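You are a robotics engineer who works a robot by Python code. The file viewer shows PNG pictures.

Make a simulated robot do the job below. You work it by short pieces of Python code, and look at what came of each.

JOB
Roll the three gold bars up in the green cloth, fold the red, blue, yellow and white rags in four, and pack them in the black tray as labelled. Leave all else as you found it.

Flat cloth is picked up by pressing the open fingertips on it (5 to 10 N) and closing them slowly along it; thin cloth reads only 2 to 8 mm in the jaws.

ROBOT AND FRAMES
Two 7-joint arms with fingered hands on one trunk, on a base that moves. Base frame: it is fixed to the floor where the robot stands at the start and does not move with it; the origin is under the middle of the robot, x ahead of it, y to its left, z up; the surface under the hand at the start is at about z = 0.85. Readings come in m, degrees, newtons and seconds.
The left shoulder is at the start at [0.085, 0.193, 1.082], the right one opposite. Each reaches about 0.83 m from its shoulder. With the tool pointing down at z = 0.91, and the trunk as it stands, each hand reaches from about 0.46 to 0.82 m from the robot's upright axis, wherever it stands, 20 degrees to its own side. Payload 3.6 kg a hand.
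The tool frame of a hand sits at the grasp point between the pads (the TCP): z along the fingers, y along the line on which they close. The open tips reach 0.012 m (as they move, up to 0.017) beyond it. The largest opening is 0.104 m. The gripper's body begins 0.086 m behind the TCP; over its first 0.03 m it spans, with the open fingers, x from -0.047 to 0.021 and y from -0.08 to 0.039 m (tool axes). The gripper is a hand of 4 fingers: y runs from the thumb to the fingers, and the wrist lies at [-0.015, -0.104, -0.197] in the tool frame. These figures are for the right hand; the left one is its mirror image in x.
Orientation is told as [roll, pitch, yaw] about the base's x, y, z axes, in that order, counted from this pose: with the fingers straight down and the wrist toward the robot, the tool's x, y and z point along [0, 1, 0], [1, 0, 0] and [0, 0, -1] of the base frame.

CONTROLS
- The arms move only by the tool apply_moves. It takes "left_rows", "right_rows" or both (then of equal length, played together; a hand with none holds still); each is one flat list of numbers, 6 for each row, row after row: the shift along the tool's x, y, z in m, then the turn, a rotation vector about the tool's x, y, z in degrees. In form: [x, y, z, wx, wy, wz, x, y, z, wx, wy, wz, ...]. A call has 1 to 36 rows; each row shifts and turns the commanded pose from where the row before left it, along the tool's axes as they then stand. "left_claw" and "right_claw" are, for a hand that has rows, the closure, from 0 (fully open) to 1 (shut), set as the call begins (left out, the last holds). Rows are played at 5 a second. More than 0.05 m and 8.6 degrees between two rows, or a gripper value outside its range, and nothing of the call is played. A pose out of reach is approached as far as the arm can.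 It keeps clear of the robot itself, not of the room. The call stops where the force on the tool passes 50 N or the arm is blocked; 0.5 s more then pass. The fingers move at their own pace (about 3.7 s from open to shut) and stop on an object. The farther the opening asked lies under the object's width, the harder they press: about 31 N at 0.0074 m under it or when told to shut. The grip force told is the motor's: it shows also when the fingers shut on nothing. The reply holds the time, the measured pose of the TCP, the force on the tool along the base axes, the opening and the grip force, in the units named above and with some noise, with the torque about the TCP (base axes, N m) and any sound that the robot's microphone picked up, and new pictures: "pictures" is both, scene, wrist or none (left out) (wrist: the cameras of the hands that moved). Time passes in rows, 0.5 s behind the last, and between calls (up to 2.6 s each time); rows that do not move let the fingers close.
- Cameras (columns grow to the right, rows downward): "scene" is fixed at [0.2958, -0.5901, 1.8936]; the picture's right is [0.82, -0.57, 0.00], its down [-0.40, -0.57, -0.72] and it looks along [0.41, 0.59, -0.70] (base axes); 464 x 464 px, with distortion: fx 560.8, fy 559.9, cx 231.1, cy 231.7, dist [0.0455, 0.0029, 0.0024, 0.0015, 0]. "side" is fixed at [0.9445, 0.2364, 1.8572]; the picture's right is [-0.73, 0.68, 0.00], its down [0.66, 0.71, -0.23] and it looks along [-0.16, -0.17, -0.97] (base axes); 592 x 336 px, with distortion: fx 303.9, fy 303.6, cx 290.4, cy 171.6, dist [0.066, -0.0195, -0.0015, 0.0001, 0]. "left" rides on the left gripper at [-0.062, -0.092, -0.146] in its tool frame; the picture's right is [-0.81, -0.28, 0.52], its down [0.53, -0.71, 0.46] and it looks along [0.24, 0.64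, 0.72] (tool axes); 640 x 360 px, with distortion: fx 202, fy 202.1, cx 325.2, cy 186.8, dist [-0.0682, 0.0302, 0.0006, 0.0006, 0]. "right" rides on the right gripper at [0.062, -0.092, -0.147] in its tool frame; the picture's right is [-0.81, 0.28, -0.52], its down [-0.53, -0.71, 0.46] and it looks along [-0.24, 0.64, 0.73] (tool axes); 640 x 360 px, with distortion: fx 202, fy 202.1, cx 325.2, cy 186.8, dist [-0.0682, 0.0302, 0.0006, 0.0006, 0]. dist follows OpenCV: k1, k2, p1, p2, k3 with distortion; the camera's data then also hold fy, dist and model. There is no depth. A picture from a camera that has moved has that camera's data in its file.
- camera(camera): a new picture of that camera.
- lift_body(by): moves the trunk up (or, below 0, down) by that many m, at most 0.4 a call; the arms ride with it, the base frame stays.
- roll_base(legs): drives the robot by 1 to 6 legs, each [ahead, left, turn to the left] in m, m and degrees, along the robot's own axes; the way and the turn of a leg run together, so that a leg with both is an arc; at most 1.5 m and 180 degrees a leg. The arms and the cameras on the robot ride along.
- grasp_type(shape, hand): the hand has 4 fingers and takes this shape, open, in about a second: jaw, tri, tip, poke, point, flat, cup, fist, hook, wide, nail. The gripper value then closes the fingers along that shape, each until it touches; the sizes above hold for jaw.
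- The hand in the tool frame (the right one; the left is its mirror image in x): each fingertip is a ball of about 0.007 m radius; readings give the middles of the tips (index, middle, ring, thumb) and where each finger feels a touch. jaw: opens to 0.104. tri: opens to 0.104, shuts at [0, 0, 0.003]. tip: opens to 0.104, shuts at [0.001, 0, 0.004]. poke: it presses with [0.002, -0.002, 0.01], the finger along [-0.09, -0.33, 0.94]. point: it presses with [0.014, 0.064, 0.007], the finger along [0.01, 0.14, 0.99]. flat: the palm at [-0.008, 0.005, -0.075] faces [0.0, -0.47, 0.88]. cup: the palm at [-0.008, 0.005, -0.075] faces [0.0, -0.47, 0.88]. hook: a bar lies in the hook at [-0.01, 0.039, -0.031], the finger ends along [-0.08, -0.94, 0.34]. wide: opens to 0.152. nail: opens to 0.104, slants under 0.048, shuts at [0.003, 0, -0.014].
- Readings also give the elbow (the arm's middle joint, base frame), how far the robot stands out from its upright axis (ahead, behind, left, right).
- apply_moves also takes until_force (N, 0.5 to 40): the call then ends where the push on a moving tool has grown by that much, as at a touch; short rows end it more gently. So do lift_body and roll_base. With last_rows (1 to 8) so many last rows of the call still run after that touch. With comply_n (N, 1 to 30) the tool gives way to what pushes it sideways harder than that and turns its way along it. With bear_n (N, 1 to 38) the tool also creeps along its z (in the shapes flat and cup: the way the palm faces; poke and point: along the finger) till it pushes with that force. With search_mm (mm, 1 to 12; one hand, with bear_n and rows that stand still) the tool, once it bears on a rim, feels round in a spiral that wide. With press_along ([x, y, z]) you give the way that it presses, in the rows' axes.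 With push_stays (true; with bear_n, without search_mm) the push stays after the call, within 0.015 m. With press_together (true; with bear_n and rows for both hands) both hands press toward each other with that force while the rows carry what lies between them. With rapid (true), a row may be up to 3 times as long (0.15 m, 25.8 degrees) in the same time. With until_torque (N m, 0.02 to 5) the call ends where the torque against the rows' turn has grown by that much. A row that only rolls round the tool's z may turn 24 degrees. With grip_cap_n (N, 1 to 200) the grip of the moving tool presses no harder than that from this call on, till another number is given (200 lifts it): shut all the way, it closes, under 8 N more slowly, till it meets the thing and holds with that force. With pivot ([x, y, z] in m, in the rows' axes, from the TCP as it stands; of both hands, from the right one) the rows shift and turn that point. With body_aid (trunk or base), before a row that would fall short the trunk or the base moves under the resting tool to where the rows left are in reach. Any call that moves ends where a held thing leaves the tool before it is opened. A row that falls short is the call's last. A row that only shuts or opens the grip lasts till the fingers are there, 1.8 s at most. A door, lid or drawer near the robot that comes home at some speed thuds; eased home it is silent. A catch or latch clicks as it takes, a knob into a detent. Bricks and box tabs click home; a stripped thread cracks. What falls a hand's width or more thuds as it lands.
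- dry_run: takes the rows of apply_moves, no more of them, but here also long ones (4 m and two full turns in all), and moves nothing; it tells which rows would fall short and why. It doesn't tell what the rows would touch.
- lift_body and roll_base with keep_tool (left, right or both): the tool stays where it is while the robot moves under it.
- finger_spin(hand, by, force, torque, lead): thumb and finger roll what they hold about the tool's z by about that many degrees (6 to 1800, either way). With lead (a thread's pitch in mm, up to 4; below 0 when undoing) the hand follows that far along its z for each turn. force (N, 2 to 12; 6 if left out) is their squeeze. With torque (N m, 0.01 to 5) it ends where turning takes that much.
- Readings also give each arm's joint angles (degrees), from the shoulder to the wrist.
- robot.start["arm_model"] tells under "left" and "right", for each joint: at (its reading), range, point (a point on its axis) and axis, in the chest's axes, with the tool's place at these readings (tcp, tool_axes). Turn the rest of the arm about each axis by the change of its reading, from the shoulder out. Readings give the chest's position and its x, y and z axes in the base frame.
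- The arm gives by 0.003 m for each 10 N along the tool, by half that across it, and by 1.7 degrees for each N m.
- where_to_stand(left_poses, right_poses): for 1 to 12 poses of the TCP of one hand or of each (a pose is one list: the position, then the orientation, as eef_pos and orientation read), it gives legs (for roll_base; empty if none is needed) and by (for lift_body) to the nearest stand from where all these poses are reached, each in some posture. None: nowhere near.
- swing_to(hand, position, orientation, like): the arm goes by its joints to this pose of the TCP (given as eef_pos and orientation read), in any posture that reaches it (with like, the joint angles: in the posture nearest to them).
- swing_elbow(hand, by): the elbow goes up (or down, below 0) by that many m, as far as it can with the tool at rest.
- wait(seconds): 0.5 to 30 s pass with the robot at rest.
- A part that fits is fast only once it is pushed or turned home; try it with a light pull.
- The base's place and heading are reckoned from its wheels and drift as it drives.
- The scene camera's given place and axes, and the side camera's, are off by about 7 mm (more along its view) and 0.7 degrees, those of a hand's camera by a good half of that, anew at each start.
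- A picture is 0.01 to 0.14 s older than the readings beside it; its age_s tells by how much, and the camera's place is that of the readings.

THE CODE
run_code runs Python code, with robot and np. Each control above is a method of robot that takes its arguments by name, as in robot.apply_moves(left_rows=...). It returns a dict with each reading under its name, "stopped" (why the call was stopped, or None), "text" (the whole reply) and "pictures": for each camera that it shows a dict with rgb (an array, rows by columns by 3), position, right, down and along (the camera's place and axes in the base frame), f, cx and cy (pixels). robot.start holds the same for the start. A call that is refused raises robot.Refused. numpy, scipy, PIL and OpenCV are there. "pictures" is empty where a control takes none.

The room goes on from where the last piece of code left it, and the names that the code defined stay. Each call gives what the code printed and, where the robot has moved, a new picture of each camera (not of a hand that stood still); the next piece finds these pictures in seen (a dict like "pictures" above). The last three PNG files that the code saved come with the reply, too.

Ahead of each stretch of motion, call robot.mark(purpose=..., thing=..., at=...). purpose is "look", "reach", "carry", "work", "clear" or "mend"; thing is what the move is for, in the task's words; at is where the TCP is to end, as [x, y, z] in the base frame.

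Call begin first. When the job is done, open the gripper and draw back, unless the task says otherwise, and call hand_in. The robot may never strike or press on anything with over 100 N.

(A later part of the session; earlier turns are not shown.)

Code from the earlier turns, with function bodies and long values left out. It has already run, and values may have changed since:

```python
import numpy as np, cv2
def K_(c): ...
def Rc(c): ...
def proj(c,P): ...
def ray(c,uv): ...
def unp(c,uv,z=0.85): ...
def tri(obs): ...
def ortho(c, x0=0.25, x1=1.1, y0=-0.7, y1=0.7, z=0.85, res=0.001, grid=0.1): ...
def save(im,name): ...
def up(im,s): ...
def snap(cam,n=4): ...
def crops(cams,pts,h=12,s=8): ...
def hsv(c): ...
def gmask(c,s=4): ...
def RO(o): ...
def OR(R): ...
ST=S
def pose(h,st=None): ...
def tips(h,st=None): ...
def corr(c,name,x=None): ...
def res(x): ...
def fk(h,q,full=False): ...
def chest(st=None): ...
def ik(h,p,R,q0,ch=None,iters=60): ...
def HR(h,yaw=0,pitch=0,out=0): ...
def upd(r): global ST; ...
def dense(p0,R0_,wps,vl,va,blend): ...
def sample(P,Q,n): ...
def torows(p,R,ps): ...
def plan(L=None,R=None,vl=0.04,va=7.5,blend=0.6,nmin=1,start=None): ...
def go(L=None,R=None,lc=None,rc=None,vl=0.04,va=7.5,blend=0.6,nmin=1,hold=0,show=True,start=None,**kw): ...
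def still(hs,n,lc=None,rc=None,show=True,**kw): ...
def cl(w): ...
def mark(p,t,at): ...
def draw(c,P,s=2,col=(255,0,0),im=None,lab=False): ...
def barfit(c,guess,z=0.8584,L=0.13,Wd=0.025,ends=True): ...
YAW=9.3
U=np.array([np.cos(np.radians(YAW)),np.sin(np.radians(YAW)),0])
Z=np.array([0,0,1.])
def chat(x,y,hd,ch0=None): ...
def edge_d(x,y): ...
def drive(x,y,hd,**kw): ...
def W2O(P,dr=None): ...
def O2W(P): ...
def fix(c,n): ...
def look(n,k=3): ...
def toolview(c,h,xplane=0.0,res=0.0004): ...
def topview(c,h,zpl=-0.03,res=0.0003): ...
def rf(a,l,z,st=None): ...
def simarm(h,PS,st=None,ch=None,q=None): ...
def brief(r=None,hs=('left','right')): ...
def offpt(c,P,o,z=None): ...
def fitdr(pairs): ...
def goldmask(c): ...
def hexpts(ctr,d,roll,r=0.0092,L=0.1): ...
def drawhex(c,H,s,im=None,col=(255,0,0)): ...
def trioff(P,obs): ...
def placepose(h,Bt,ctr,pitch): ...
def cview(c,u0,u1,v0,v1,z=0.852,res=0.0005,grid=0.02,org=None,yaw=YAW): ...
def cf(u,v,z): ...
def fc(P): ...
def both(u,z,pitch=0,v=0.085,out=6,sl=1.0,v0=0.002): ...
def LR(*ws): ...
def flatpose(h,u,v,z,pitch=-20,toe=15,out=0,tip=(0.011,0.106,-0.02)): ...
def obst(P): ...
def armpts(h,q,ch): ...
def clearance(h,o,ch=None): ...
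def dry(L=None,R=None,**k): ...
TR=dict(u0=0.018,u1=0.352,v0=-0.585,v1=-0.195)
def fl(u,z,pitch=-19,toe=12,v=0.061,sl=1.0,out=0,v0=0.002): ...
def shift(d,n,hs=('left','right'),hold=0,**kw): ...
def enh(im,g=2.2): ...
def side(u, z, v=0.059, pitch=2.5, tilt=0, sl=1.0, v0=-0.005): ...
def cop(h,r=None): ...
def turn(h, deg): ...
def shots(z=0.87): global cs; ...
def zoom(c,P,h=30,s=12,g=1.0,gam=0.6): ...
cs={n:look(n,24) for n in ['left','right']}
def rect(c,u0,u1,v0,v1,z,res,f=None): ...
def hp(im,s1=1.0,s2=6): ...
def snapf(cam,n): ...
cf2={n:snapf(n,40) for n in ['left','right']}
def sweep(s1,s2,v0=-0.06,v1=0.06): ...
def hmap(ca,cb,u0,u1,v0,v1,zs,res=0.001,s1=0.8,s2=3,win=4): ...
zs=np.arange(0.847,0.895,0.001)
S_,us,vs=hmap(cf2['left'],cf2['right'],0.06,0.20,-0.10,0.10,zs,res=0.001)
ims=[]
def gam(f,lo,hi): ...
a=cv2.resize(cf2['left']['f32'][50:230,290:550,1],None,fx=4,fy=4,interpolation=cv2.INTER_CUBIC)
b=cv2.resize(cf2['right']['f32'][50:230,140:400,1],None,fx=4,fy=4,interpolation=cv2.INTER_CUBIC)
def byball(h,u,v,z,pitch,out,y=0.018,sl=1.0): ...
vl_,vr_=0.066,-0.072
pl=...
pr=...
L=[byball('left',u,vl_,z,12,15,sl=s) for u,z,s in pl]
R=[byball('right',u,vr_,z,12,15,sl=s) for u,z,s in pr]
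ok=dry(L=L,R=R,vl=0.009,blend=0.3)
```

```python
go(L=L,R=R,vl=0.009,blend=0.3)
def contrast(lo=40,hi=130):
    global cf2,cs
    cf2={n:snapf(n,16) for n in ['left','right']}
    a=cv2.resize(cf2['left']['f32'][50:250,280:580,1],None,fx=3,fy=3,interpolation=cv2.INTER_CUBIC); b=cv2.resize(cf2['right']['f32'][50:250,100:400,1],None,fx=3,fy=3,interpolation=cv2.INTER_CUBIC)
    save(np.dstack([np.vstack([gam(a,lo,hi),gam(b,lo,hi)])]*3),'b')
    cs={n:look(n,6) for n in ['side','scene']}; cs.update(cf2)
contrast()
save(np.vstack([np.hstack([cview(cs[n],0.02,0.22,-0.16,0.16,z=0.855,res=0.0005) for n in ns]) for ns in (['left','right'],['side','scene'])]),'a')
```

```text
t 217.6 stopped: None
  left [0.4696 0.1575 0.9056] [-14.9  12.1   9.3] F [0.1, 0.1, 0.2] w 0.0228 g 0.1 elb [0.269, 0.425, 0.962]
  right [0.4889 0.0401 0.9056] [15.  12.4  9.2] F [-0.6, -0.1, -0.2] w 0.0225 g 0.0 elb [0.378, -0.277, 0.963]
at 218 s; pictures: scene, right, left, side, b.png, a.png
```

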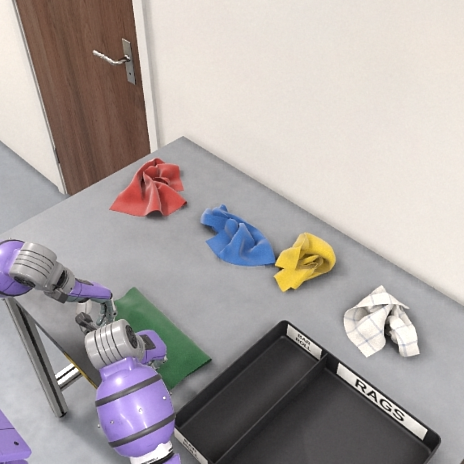

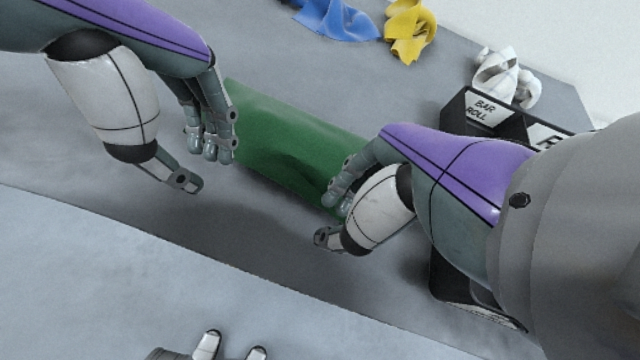

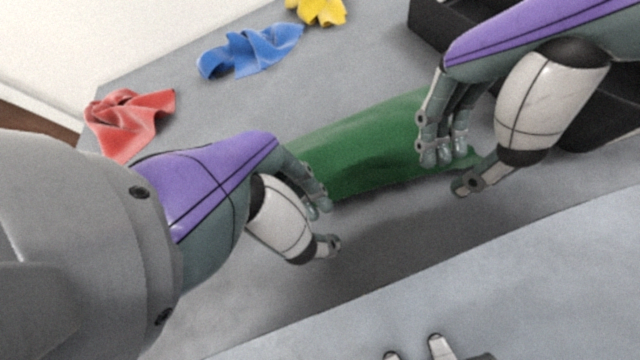

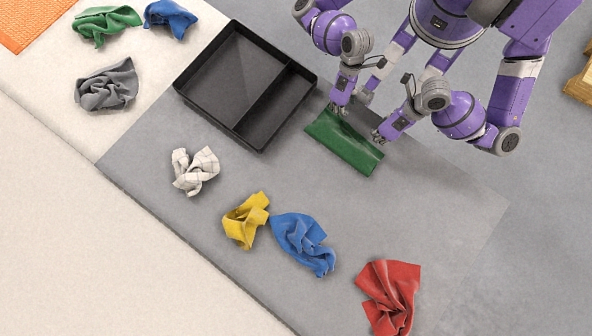

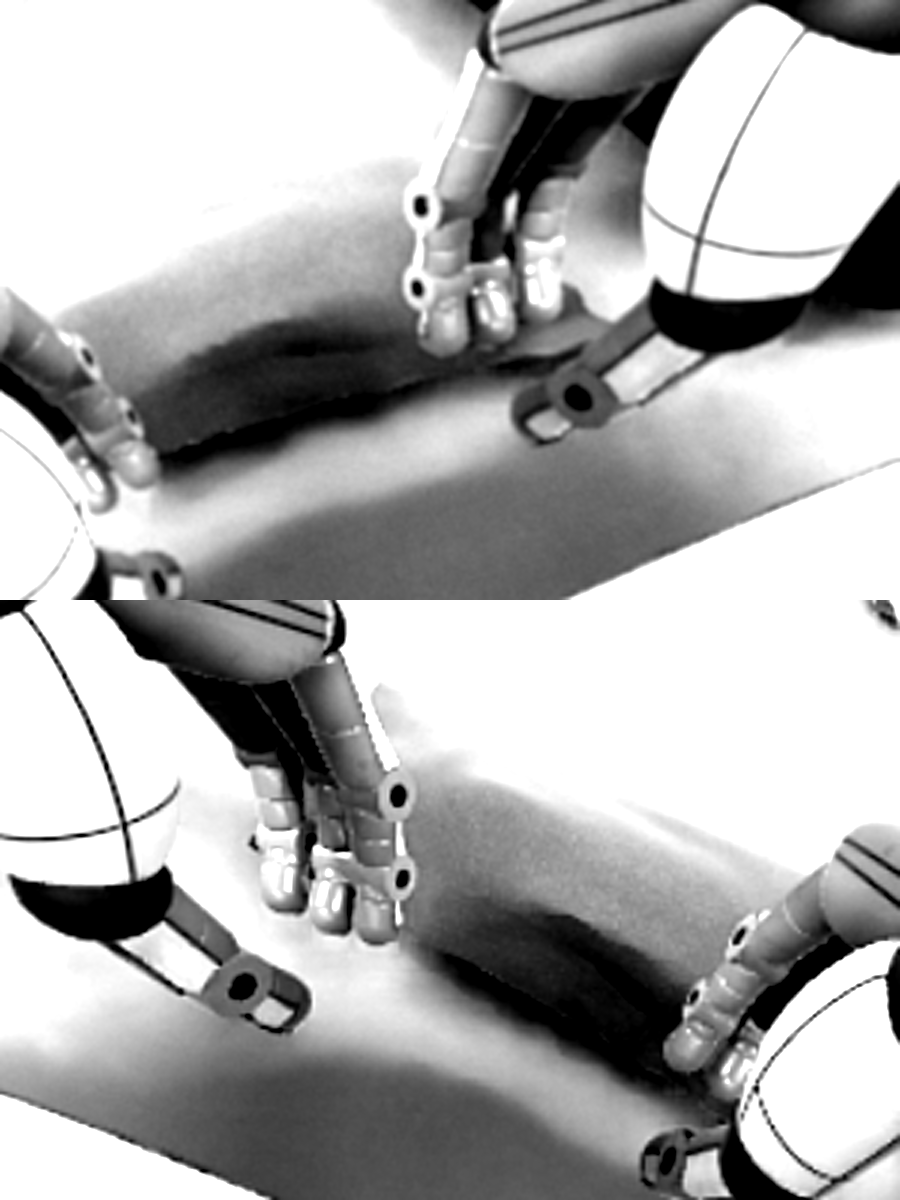

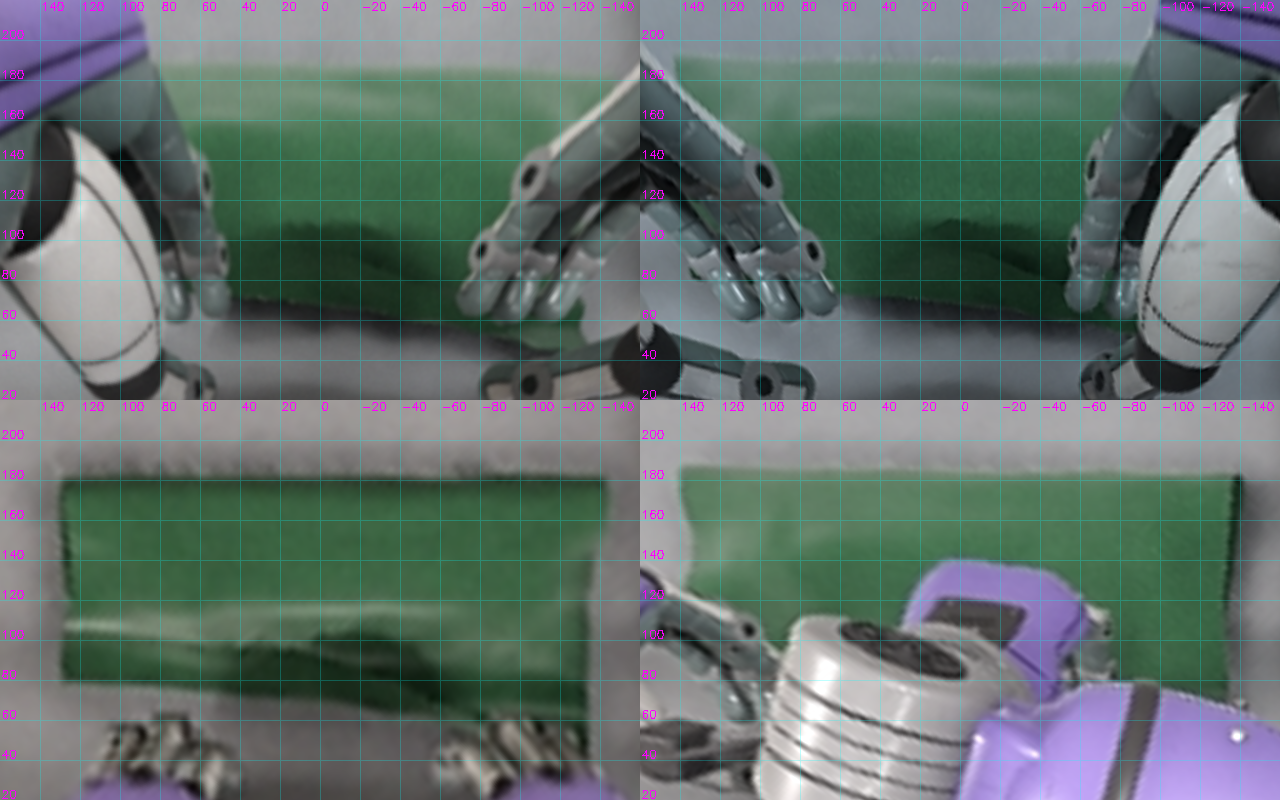

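```python
RG=HR('right',YAW,1.5,6)
mark('reach','bar roll',cf(0.146,-0.005,0.864))
L=[(cf(0.07,0.13,0.94),HR('left',YAW-10,8,10)),(cf(0.11,0.23,0.965),HR('left',YAW-35,3,8)),(cf(0.12,0.25,0.97),HR('left',YAW-45,0,6))]
R=[(cf(0.07,-0.05,0.918),HR('right',YAW,8,12)),(cf(0.13,-0.012,0.92),HR('right',YAW,3,7)),(cf(0.146,-0.005,0.905),RG)]
if dry(L=L,R=R,vl=0.022):
    go(L=L,R=R,vl=0.022,rc=cl(0.082),lc=cl(0.031),hold=1)
print([fc(t).round(4) for t in tips('right')])
cs={n:look(n,6) for n in ['left','right','side','scene']}
save(np.vstack([cv2.resize(cs[n]['rgb'],None,fx=1.6,fy=1.6,interpolation=cv2.INTER_CUBIC) for n in ['left','right']]),'b')
save(np.vstack([np.hstack([cview(cs[n],0.02,0.22,-0.16,0.16,z=0.855,res=0.0005) for n in ns]) for ns in (['left','right'],['side','scene'])]),'a')
```

```text
14 rows: every row is in reach
   left low elbow [0.269 0.425 0.962] end q [ 74.  56. -26. 104.  85. -83. -11.] err 0.0002 clear (np.float64(0.086), 'elbow', 'table', 0)
   right low elbow [ 0.378 -0.276  0.963] end q [ 82.  22. -55. 110.  29. -97.  63.] err 0.0003 clear (np.float64(0.051), 'fore', 'tray', 13)
   arm to arm (np.float64(0.023), 'cam', 'cam', 0)
t 220.9 stopped: None
  left [0.5223 0.3632 0.9691] [ -6.2   0.1 -35.5] F [-0.2, -0.3, 0.1] w 0.0301 g 0.1 elb [0.205, 0.512, 1.037]
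  right [0.5902 0.1159 0.9047] [6.  1.7 9.2] F [-0.6, 0.0, -0.1] w 0.0826 g 0.0 elb [0.429, -0.1899, 0.985]
[array([0.1939, 0.0019, 0.9002]), array([ 0.1937, -0.0156,  0.8982]), array([ 0.1948, -0.0322,  0.9003]), array([ 0.0975, -0.0039,  0.9034])]
at 221 s; pictures: scene, right, left, side, b.png, a.png
```

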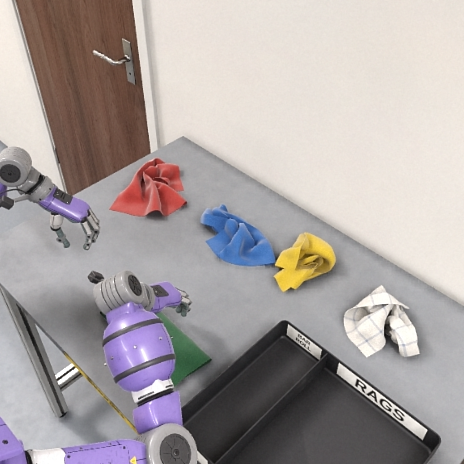

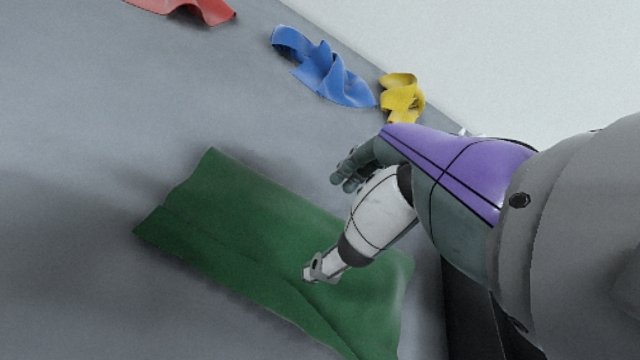

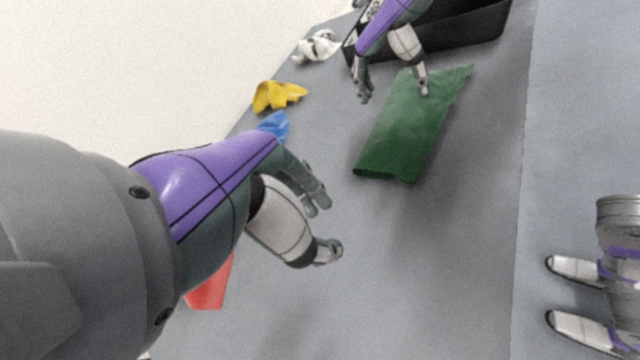

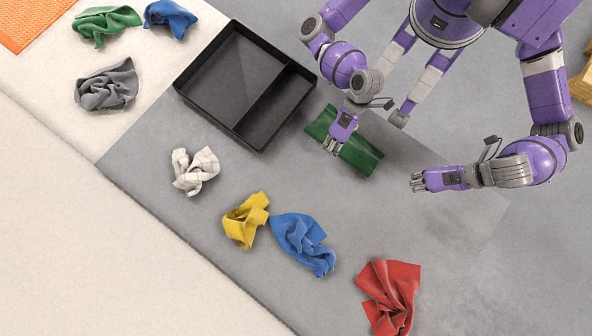

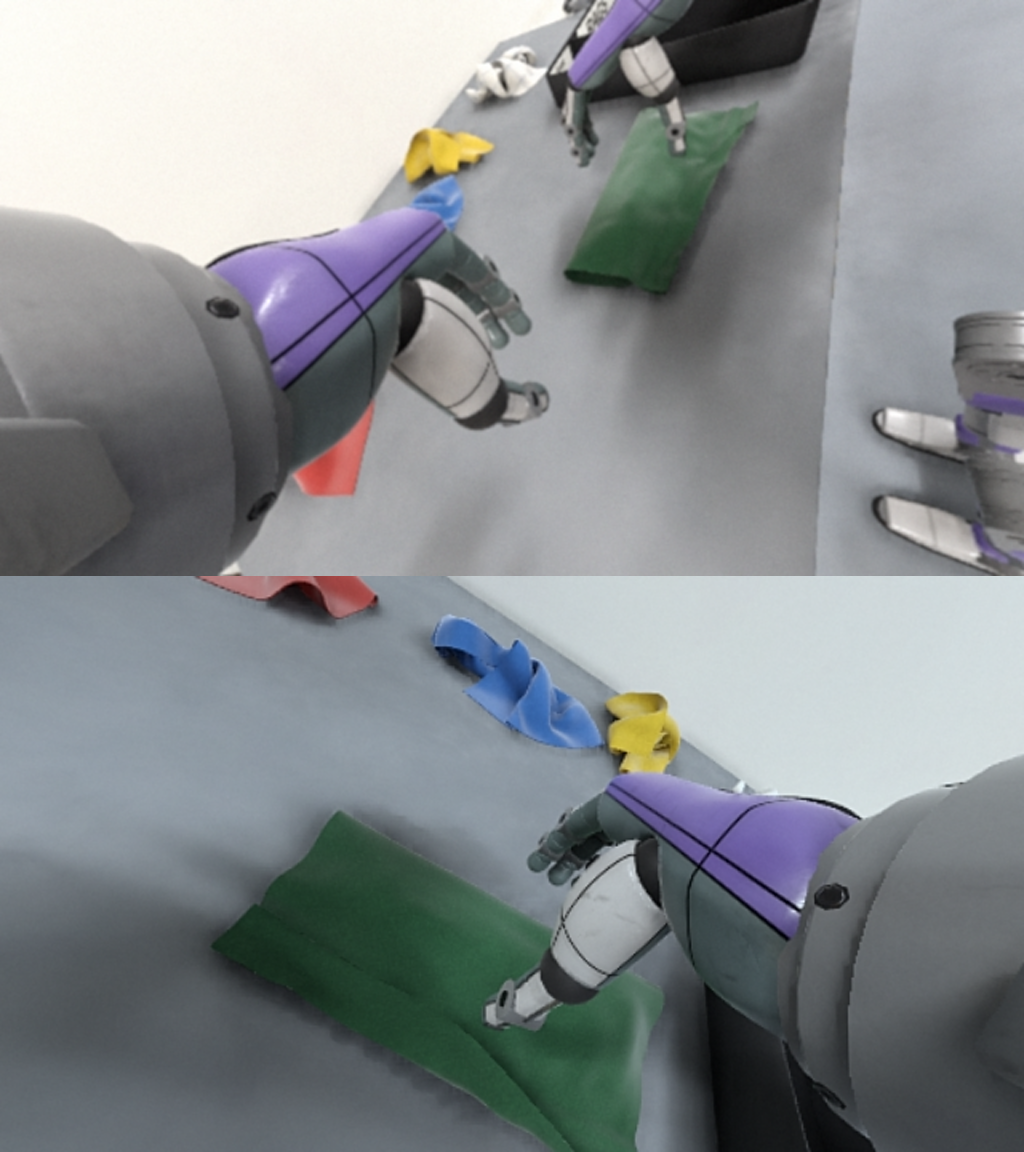

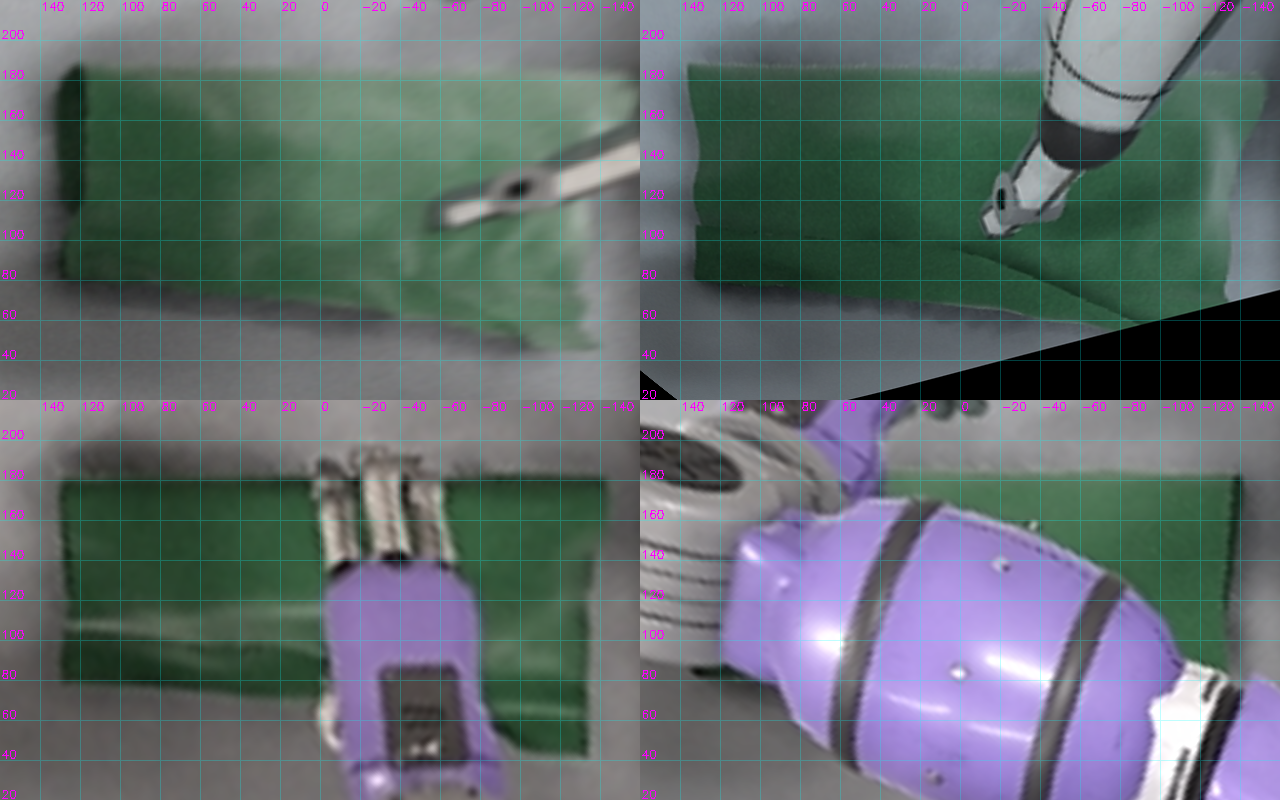

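```python
c=snapf('left',24)
u,v=proj(c,np.array([cf(0.135,0.125,0.858)]))[0]
im=c['f32'][int(v)-22:int(v)+18,int(u)-40:int(u)+40,1]
save(np.dstack([gam(cv2.resize(im,None,fx=14,fy=14,interpolation=cv2.INTER_LANCZOS4),15,110)]*3),'a')
```

```text
at 221 s; pictures: a.png
```

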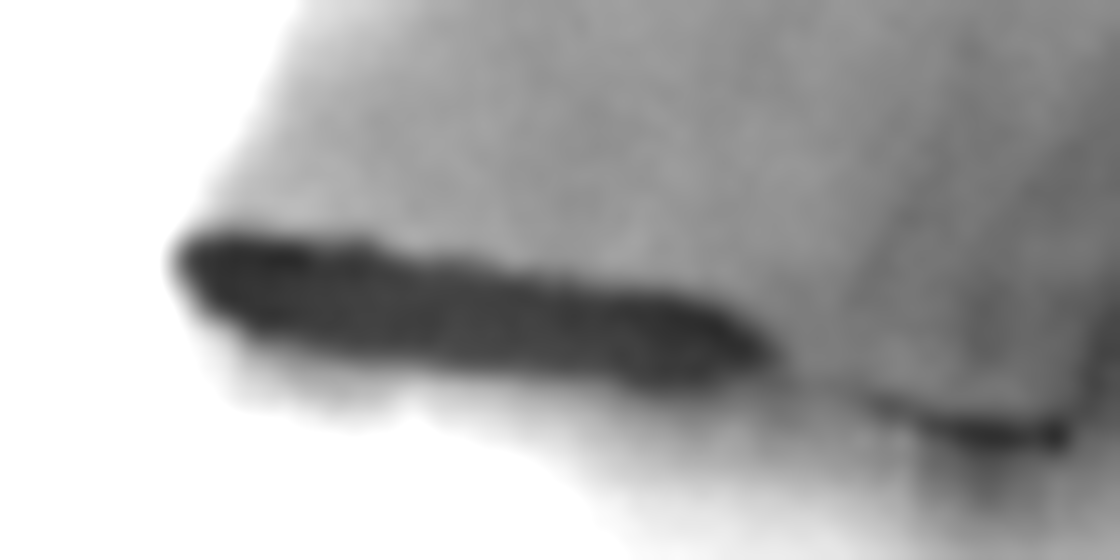

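```python
RG=HR('right',YAW,-0.5,6)
go(R=[(cf(0.148,-0.005,0.8665),RG)],vl=0.012,rc=cl(0.074),until_force=6)
print([fc(t).round(4) for t in tips('right')])
still(('right',),3,bear_n=3)
print([fc(t).round(4) for t in tips('right')],cop('right'))
```

```text
t 224.0 stopped: None
  right [0.5926 0.1151 0.8668] [ 5.7 -0.8  9.2] F [-0.4, -0.2, 0.1] w 0.0741 g 0.1 elb [0.414, -0.199, 0.967]
[array([0.1924, 0.0006, 0.8641]), array([ 0.1922, -0.016 ,  0.8624]), array([ 0.1934, -0.0339,  0.8648]), array([ 0.1035, -0.005 ,  0.8629])]
t 225.1 stopped: None
  right [0.5925 0.1154 0.8633] [ 5.7 -0.8  9.2] F [-0.1, 0.1, 0.9] w 0.0741 g 0.1 elb [0.413, -0.199, 0.966]
     left_mean force : [0.04, -0.09, 0.11]
     right_mean force : [-0.31, -0.09, 0.37]
[array([0.1923, 0.0009, 0.8606]), array([ 0.1921, -0.0157,  0.8589]), array([ 0.1934, -0.0336,  0.8613]), array([ 0.1034, -0.0047,  0.8594])] [-0.031  -0.0173]
at 225 s; pictures: scene, right, side
```

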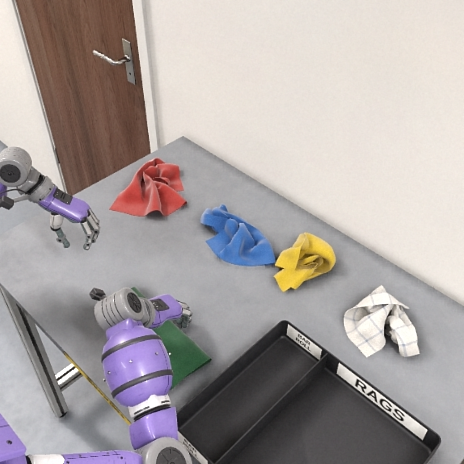

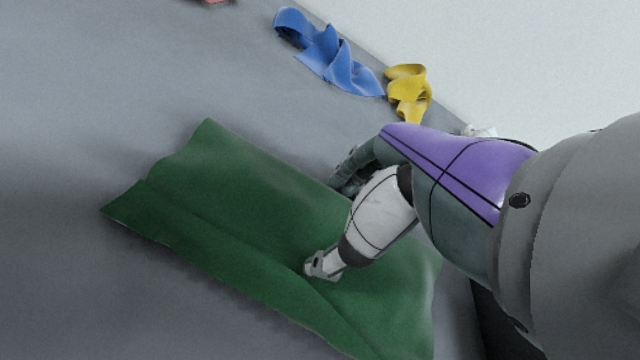

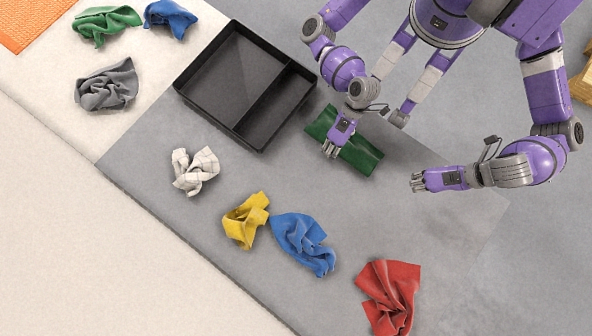

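```python
shift(-0.012*U,7,hs=('right',),hold=6,right_claw=1.0,grip_cap_n=20,bear_n=3)
print([fc(t).round(4) for t in tips('right')],cop('right')); print(ST['right_fingertips'])
def roll_pics():
    global cs
    cs={n:look(n,6) for n in ['left','right','side','scene']}
    save(np.hstack([cv2.resize(cs['left']['rgb'][0:240,280:540],None,fx=3,fy=3,interpolation=cv2.INTER_CUBIC),cv2.resize(cs['right']['rgb'][110:350,80:460],None,fx=3,fy=3,interpolation=cv2.INTER_CUBIC)[:,:]]),'b')
roll_pics()
```

```text
t 228.2 stopped: None
  right [0.5809 0.1137 0.8627] [ 5.7 -0.8  9.2] F [-0.3, 0.5, 1.8] w 0.0469 g 19.6 elb [0.41, -0.202, 0.962]
     left_mean force : [0.08, -0.15, 0.14]
     right_mean force : [1.37, 0.09, 3.61]
     right_touch : [None, [-0.0151, 0.0184, 0.0115], None, None]
[array([0.1579, 0.0012, 0.8592]), array([ 0.1563, -0.016 ,  0.8584]), array([ 0.1557, -0.0331,  0.8592]), array([ 0.0932, -0.0036,  0.8598])] [-0.0374  0.0711]
[[0.0061, 0.0213, 0.0044], [-0.0111, 0.0197, 0.0035], [-0.0281, 0.0191, 0.001], [0.0013, -0.0434, 0.0024]]
at 229 s; pictures: scene, right, side, b.png
```

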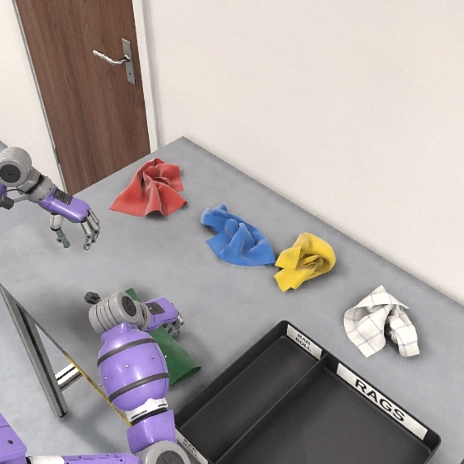

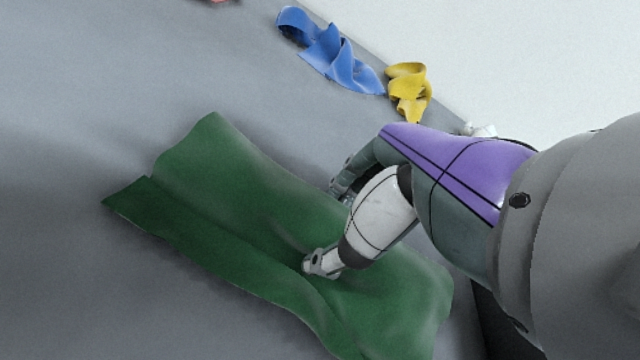

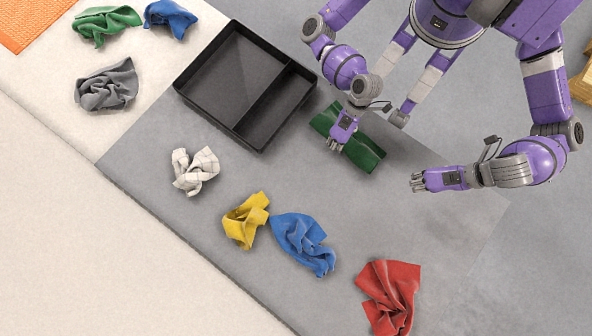

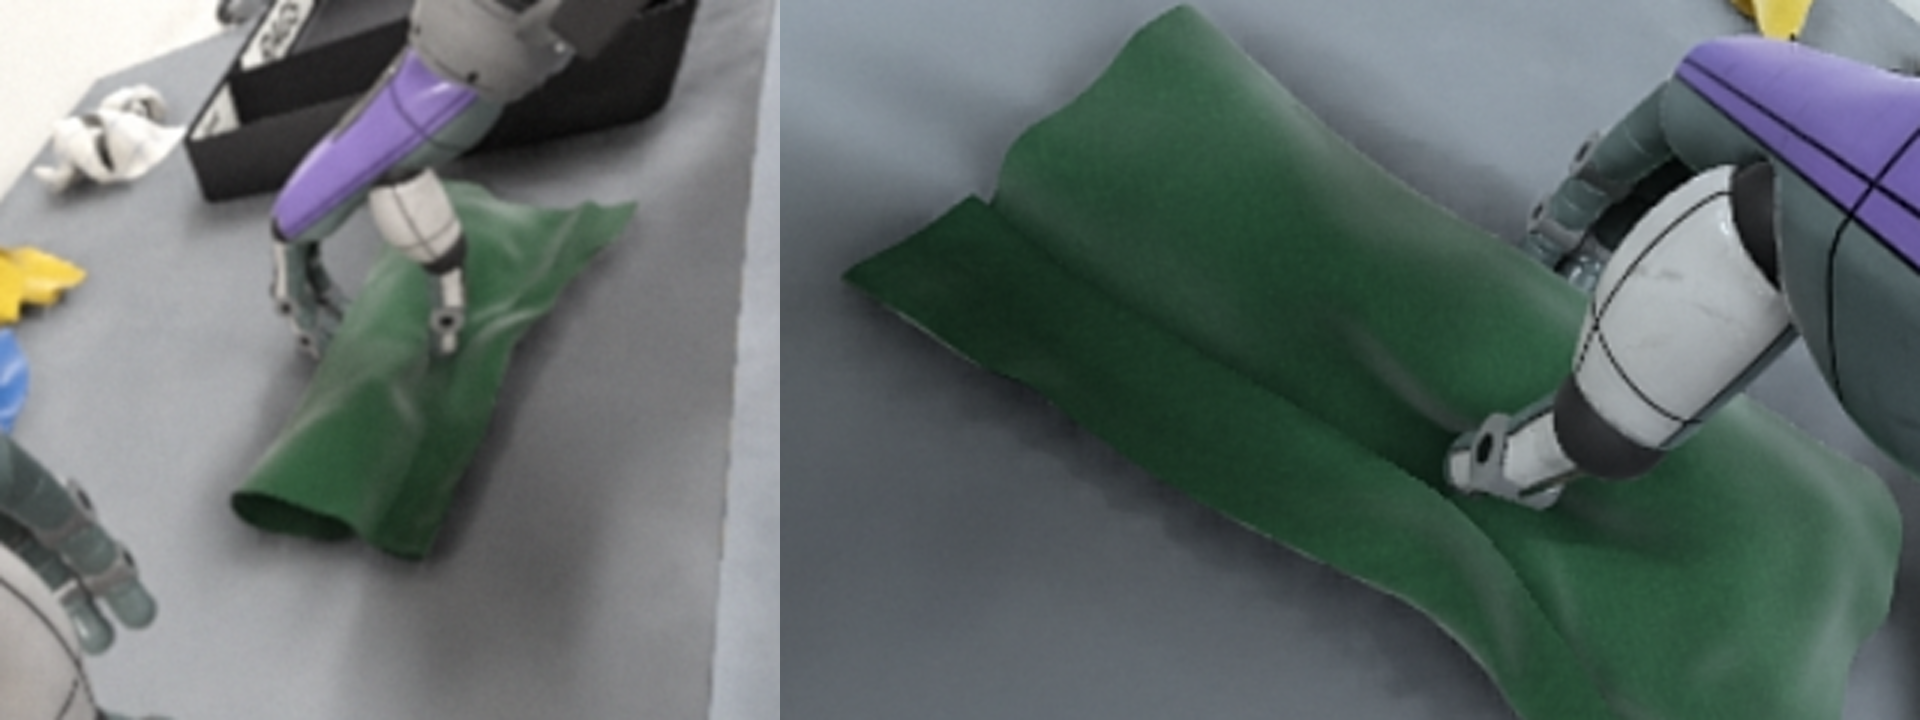

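```python
mark('carry','bar roll',cf(0.184,-0.26,0.866))
shift(0.02*Z,5,hs=('right',),hold=4)
print([fc(t).round(4) for t in tips('right')],cop('right')); print(ST['right_fingertips'],ST['right_wrist_torque'])
roll_pics()
```

```text
t 230.5 stopped: None
  right [0.5808 0.1136 0.8821] [ 5.7 -0.9  9.2] F [-0.3, -0.1, -4.3] w 0.0442 g 19.5 elb [0.416, -0.199, 0.968]
     left_mean force : [0.11, -0.15, 0.14]
     right_mean force : [-0.37, -0.06, -4.31]
[array([0.1573, 0.    , 0.8777]), array([ 0.1562, -0.0161,  0.8778]), array([ 0.156 , -0.0335,  0.8793]), array([ 0.0931, -0.0037,  0.8792])] [ 0.0039 -0.0228]
[[0.0049, 0.0208, 0.0052], [-0.0111, 0.0197, 0.0035], [-0.0283, 0.0196, 0.0003], [0.0013, -0.0434, 0.0024]] [0.0, -0.1, 0.0]
at 231 s; pictures: scene, right, side, b.png
```

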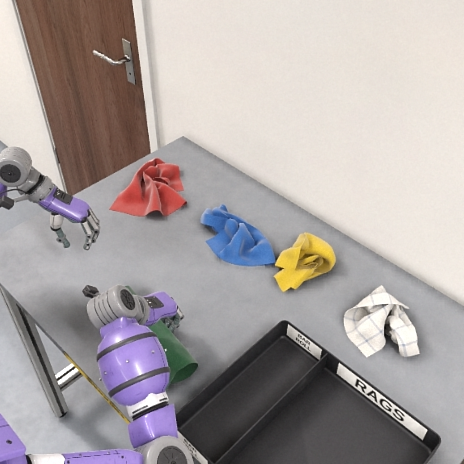

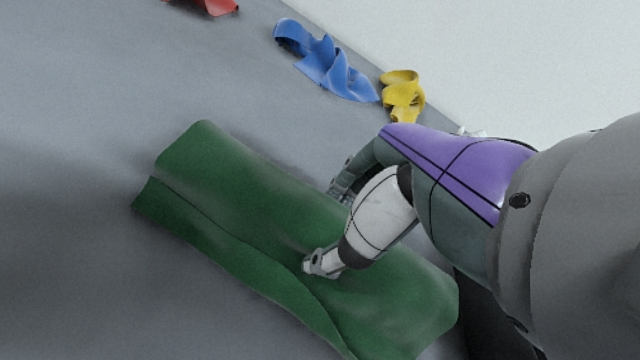

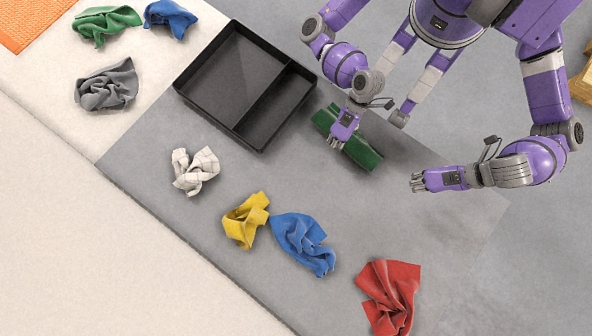

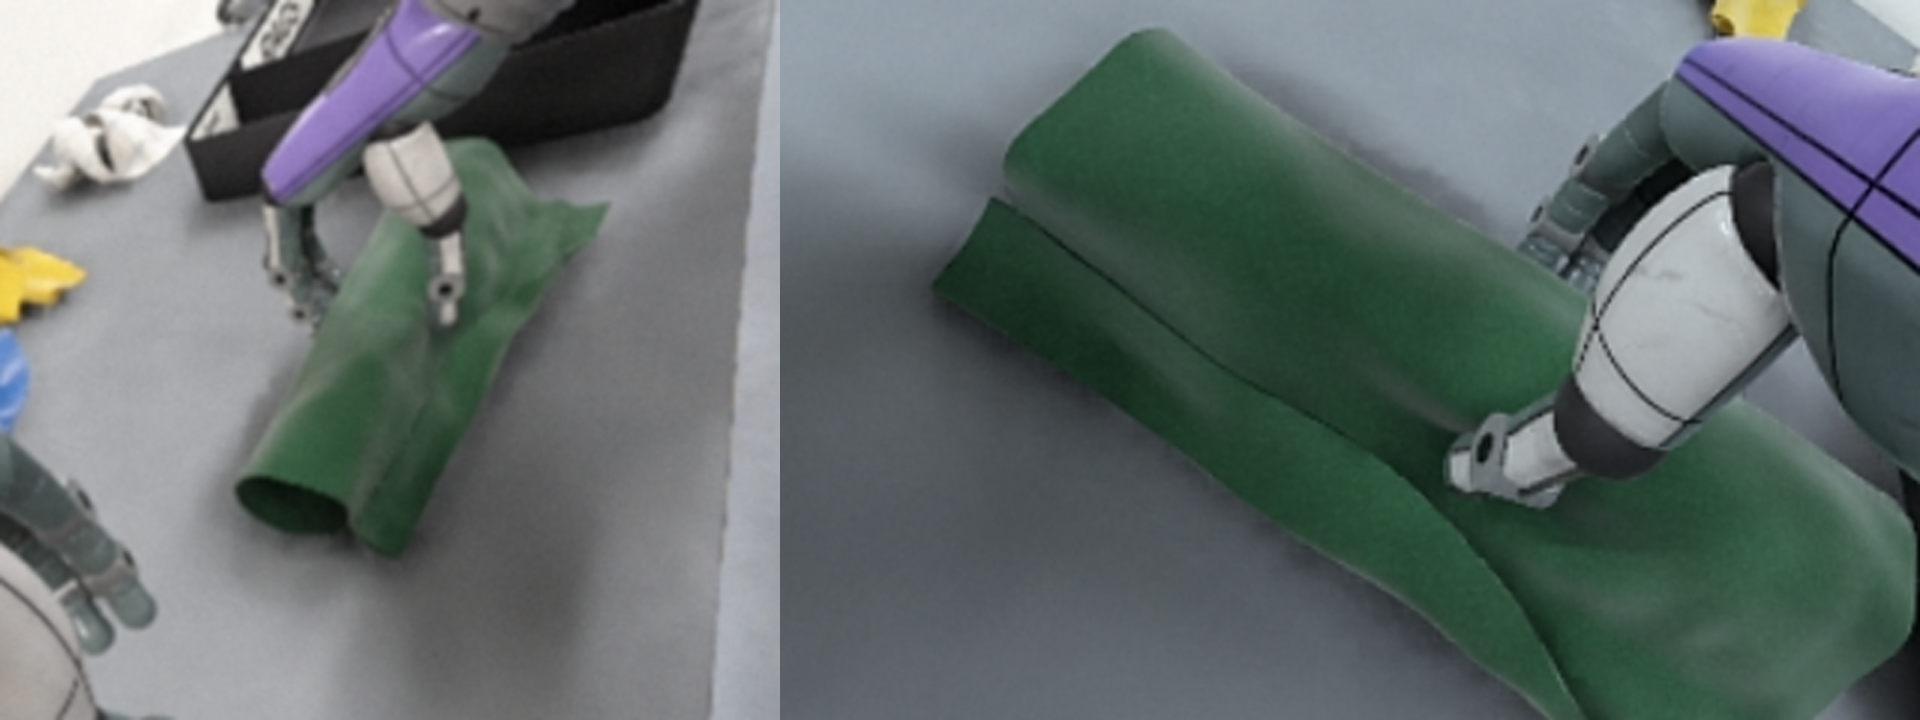

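```python
def pview(c,org,ea,eb,a0,a1,b0,b1,res=0.0003,grid=0.01):
    As=np.arange(a0,a1,res); Bs=np.arange(b1,b0,-res); B,A=np.meshgrid(Bs,As,indexing='ij')
    P=np.array(org)+A[...,None]*ea+B[...,None]*eb
    uv=proj(c,P).reshape(A.shape+(2,)).astype(np.float32); im=np.ascontiguousarray(cv2.remap(c['rgb'],uv[...,0],uv[...,1],cv2.INTER_CUBIC)); ov=im.copy()
    ga=np.arange(np.ceil(a0/grid)*grid,a1,grid); gb=np.arange(np.ceil(b0/grid)*grid,b1,grid)
    for g in ga: x=int(round((g-a0)/res)); cv2.line(ov,(x,0),(x,len(Bs)),(0,255,255),1)
    for g in gb: y=int(round((b1-g)/res)); cv2.line(ov,(0,y),(len(As),y),(0,255,255),1)
    im=cv2.addWeighted(im,0.75,ov,0.25,0)
    for g in ga: x=int(round((g-a0)/res)); cv2.putText(im,'%d'%round(g*1000),(x+1,10),0,0.35,(255,0,255),1)
    for g in gb: y=int(round((b1-g)/res)); cv2.putText(im,'%d'%round(g*1000),(1,y-2),0,0.35,(255,0,255),1)
    return im
p,Rm=pose('right'); c=look('left',10)
print(fc(c['position']))
save(pview(c,p+Rm[:,0]*0.003,Rm[:,1],-Rm[:,2],-0.11,0.08,-0.03,0.13,res=0.00025),'a')
cs={n:look(n,8) for n in ['side','scene']}
def g2(im,g=0.5): return (255*(im/255.)**g).astype(np.uint8)
save(np.hstack([g2(cview(cs[n],-0.02,0.39,-0.62,-0.16,z=0.911,res=0.0007)) for n in cs]),'b')
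save(np.hstack([g2(cview(cs[n],-0.02,0.39,-0.62,-0.16,z=0.855,res=0.0007)) for n in cs]),'c'); print(TR)
```

```text
[0.0213 0.2817 1.1198]
{'u0': 0.018, 'u1': 0.352, 'v0': -0.585, 'v1': -0.195}
at 231 s; pictures: a.png, b.png, c.png
```

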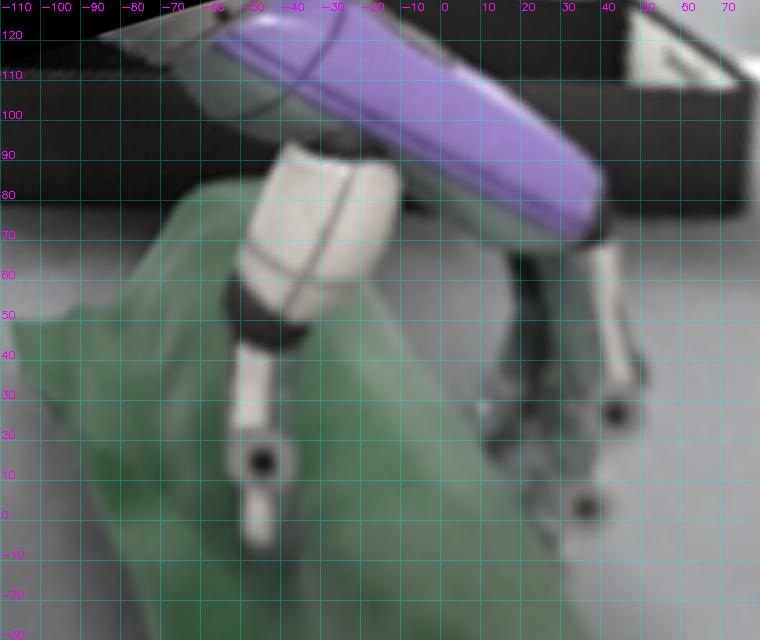

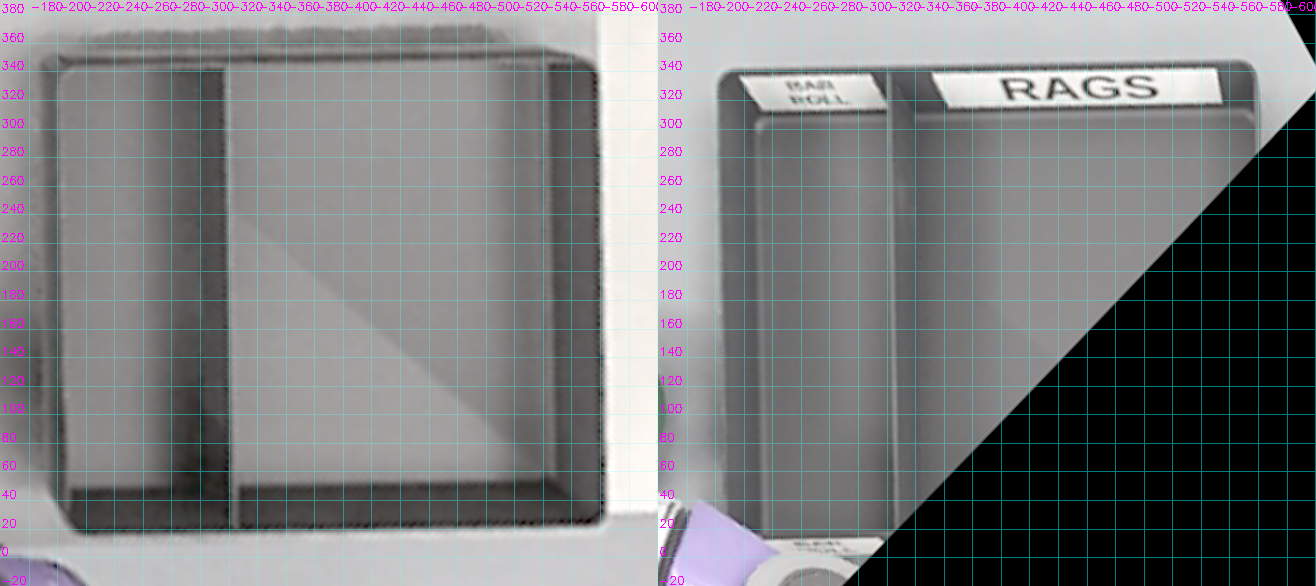

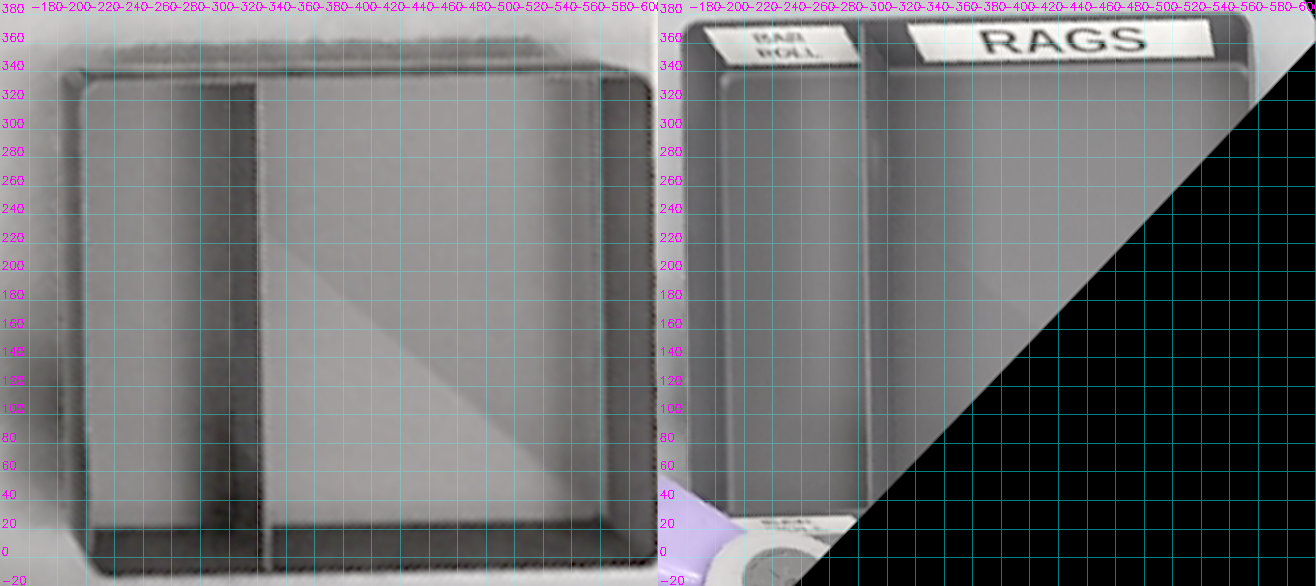

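```python
R=[(cf(0.14,-0.01,0.935),HR('right',YAW+3,-0.5,6),0.6),(cf(0.16,-0.08,0.985),HR('right',YAW+40,-2,6)),(cf(0.18,-0.17,0.992),HR('right',YAW+75,-6,6)),(cf(0.184,-0.225,0.985),HR('right',YAW+91,-10,6))]
print(dry(R=R,vl=0.022,va=6))
R2=R+[(cf(0.184,-0.262,0.868),HR('right',YAW+91,-0.5,6))]
print(dry(R=R2,vl=0.03,va=8))
```

```text
22 rows: every row is in reach
   right low elbow [ 0.416 -0.199  0.969] end q [  98.   36.  -36.   55.  100. -106.  -70.] err 0.0002 clear (np.float64(0.038), 'fore', 'tray', 0)
True
22 rows: every row is in reach
   right low elbow [ 0.416 -0.199  0.969] end q [ 91.  36. -42.  50.  92. -99. -81.] err 0.0002 clear (np.float64(0.038), 'fore', 'tray', 0)
True
at 231 s; pictures: scene, side
```

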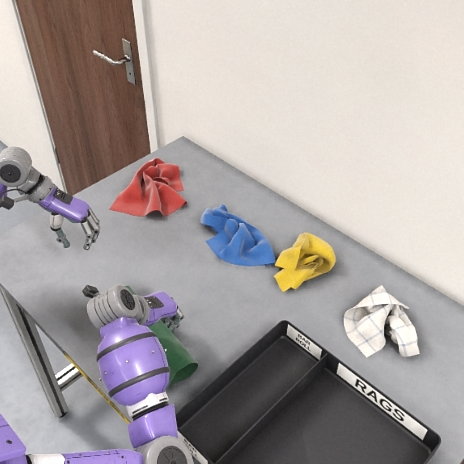

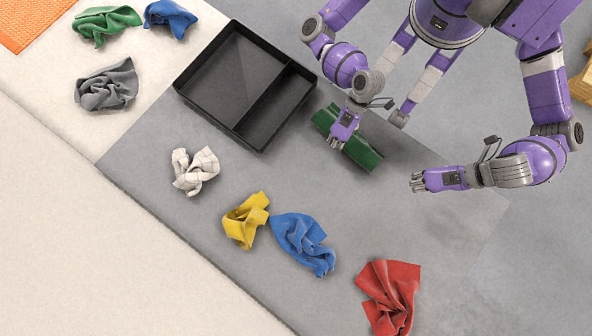

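```python
go(R=[(cf(0.14,-0.01,0.94),HR('right',YAW+3,-0.5,6))],vl=0.014,hold=1)
print(ST['right_fingertips'],ST['right_wrist_torque'])
roll_pics()
```

```text
t 232.4 stopped: None
  right [0.5854 0.1093 0.9403] [ 6.2 -0.4 12.2] F [-0.4, 0.0, -4.3] w 0.0442 g 19.9 elb [0.433, -0.195, 0.993]
[[0.0049, 0.0208, 0.0052], [-0.0111, 0.0197, 0.0035], [-0.0283, 0.0196, 0.0003], [0.0013, -0.0434, 0.0024]] [-0.01, -0.11, -0.02]
at 234 s; pictures: scene, right, side, b.png
```

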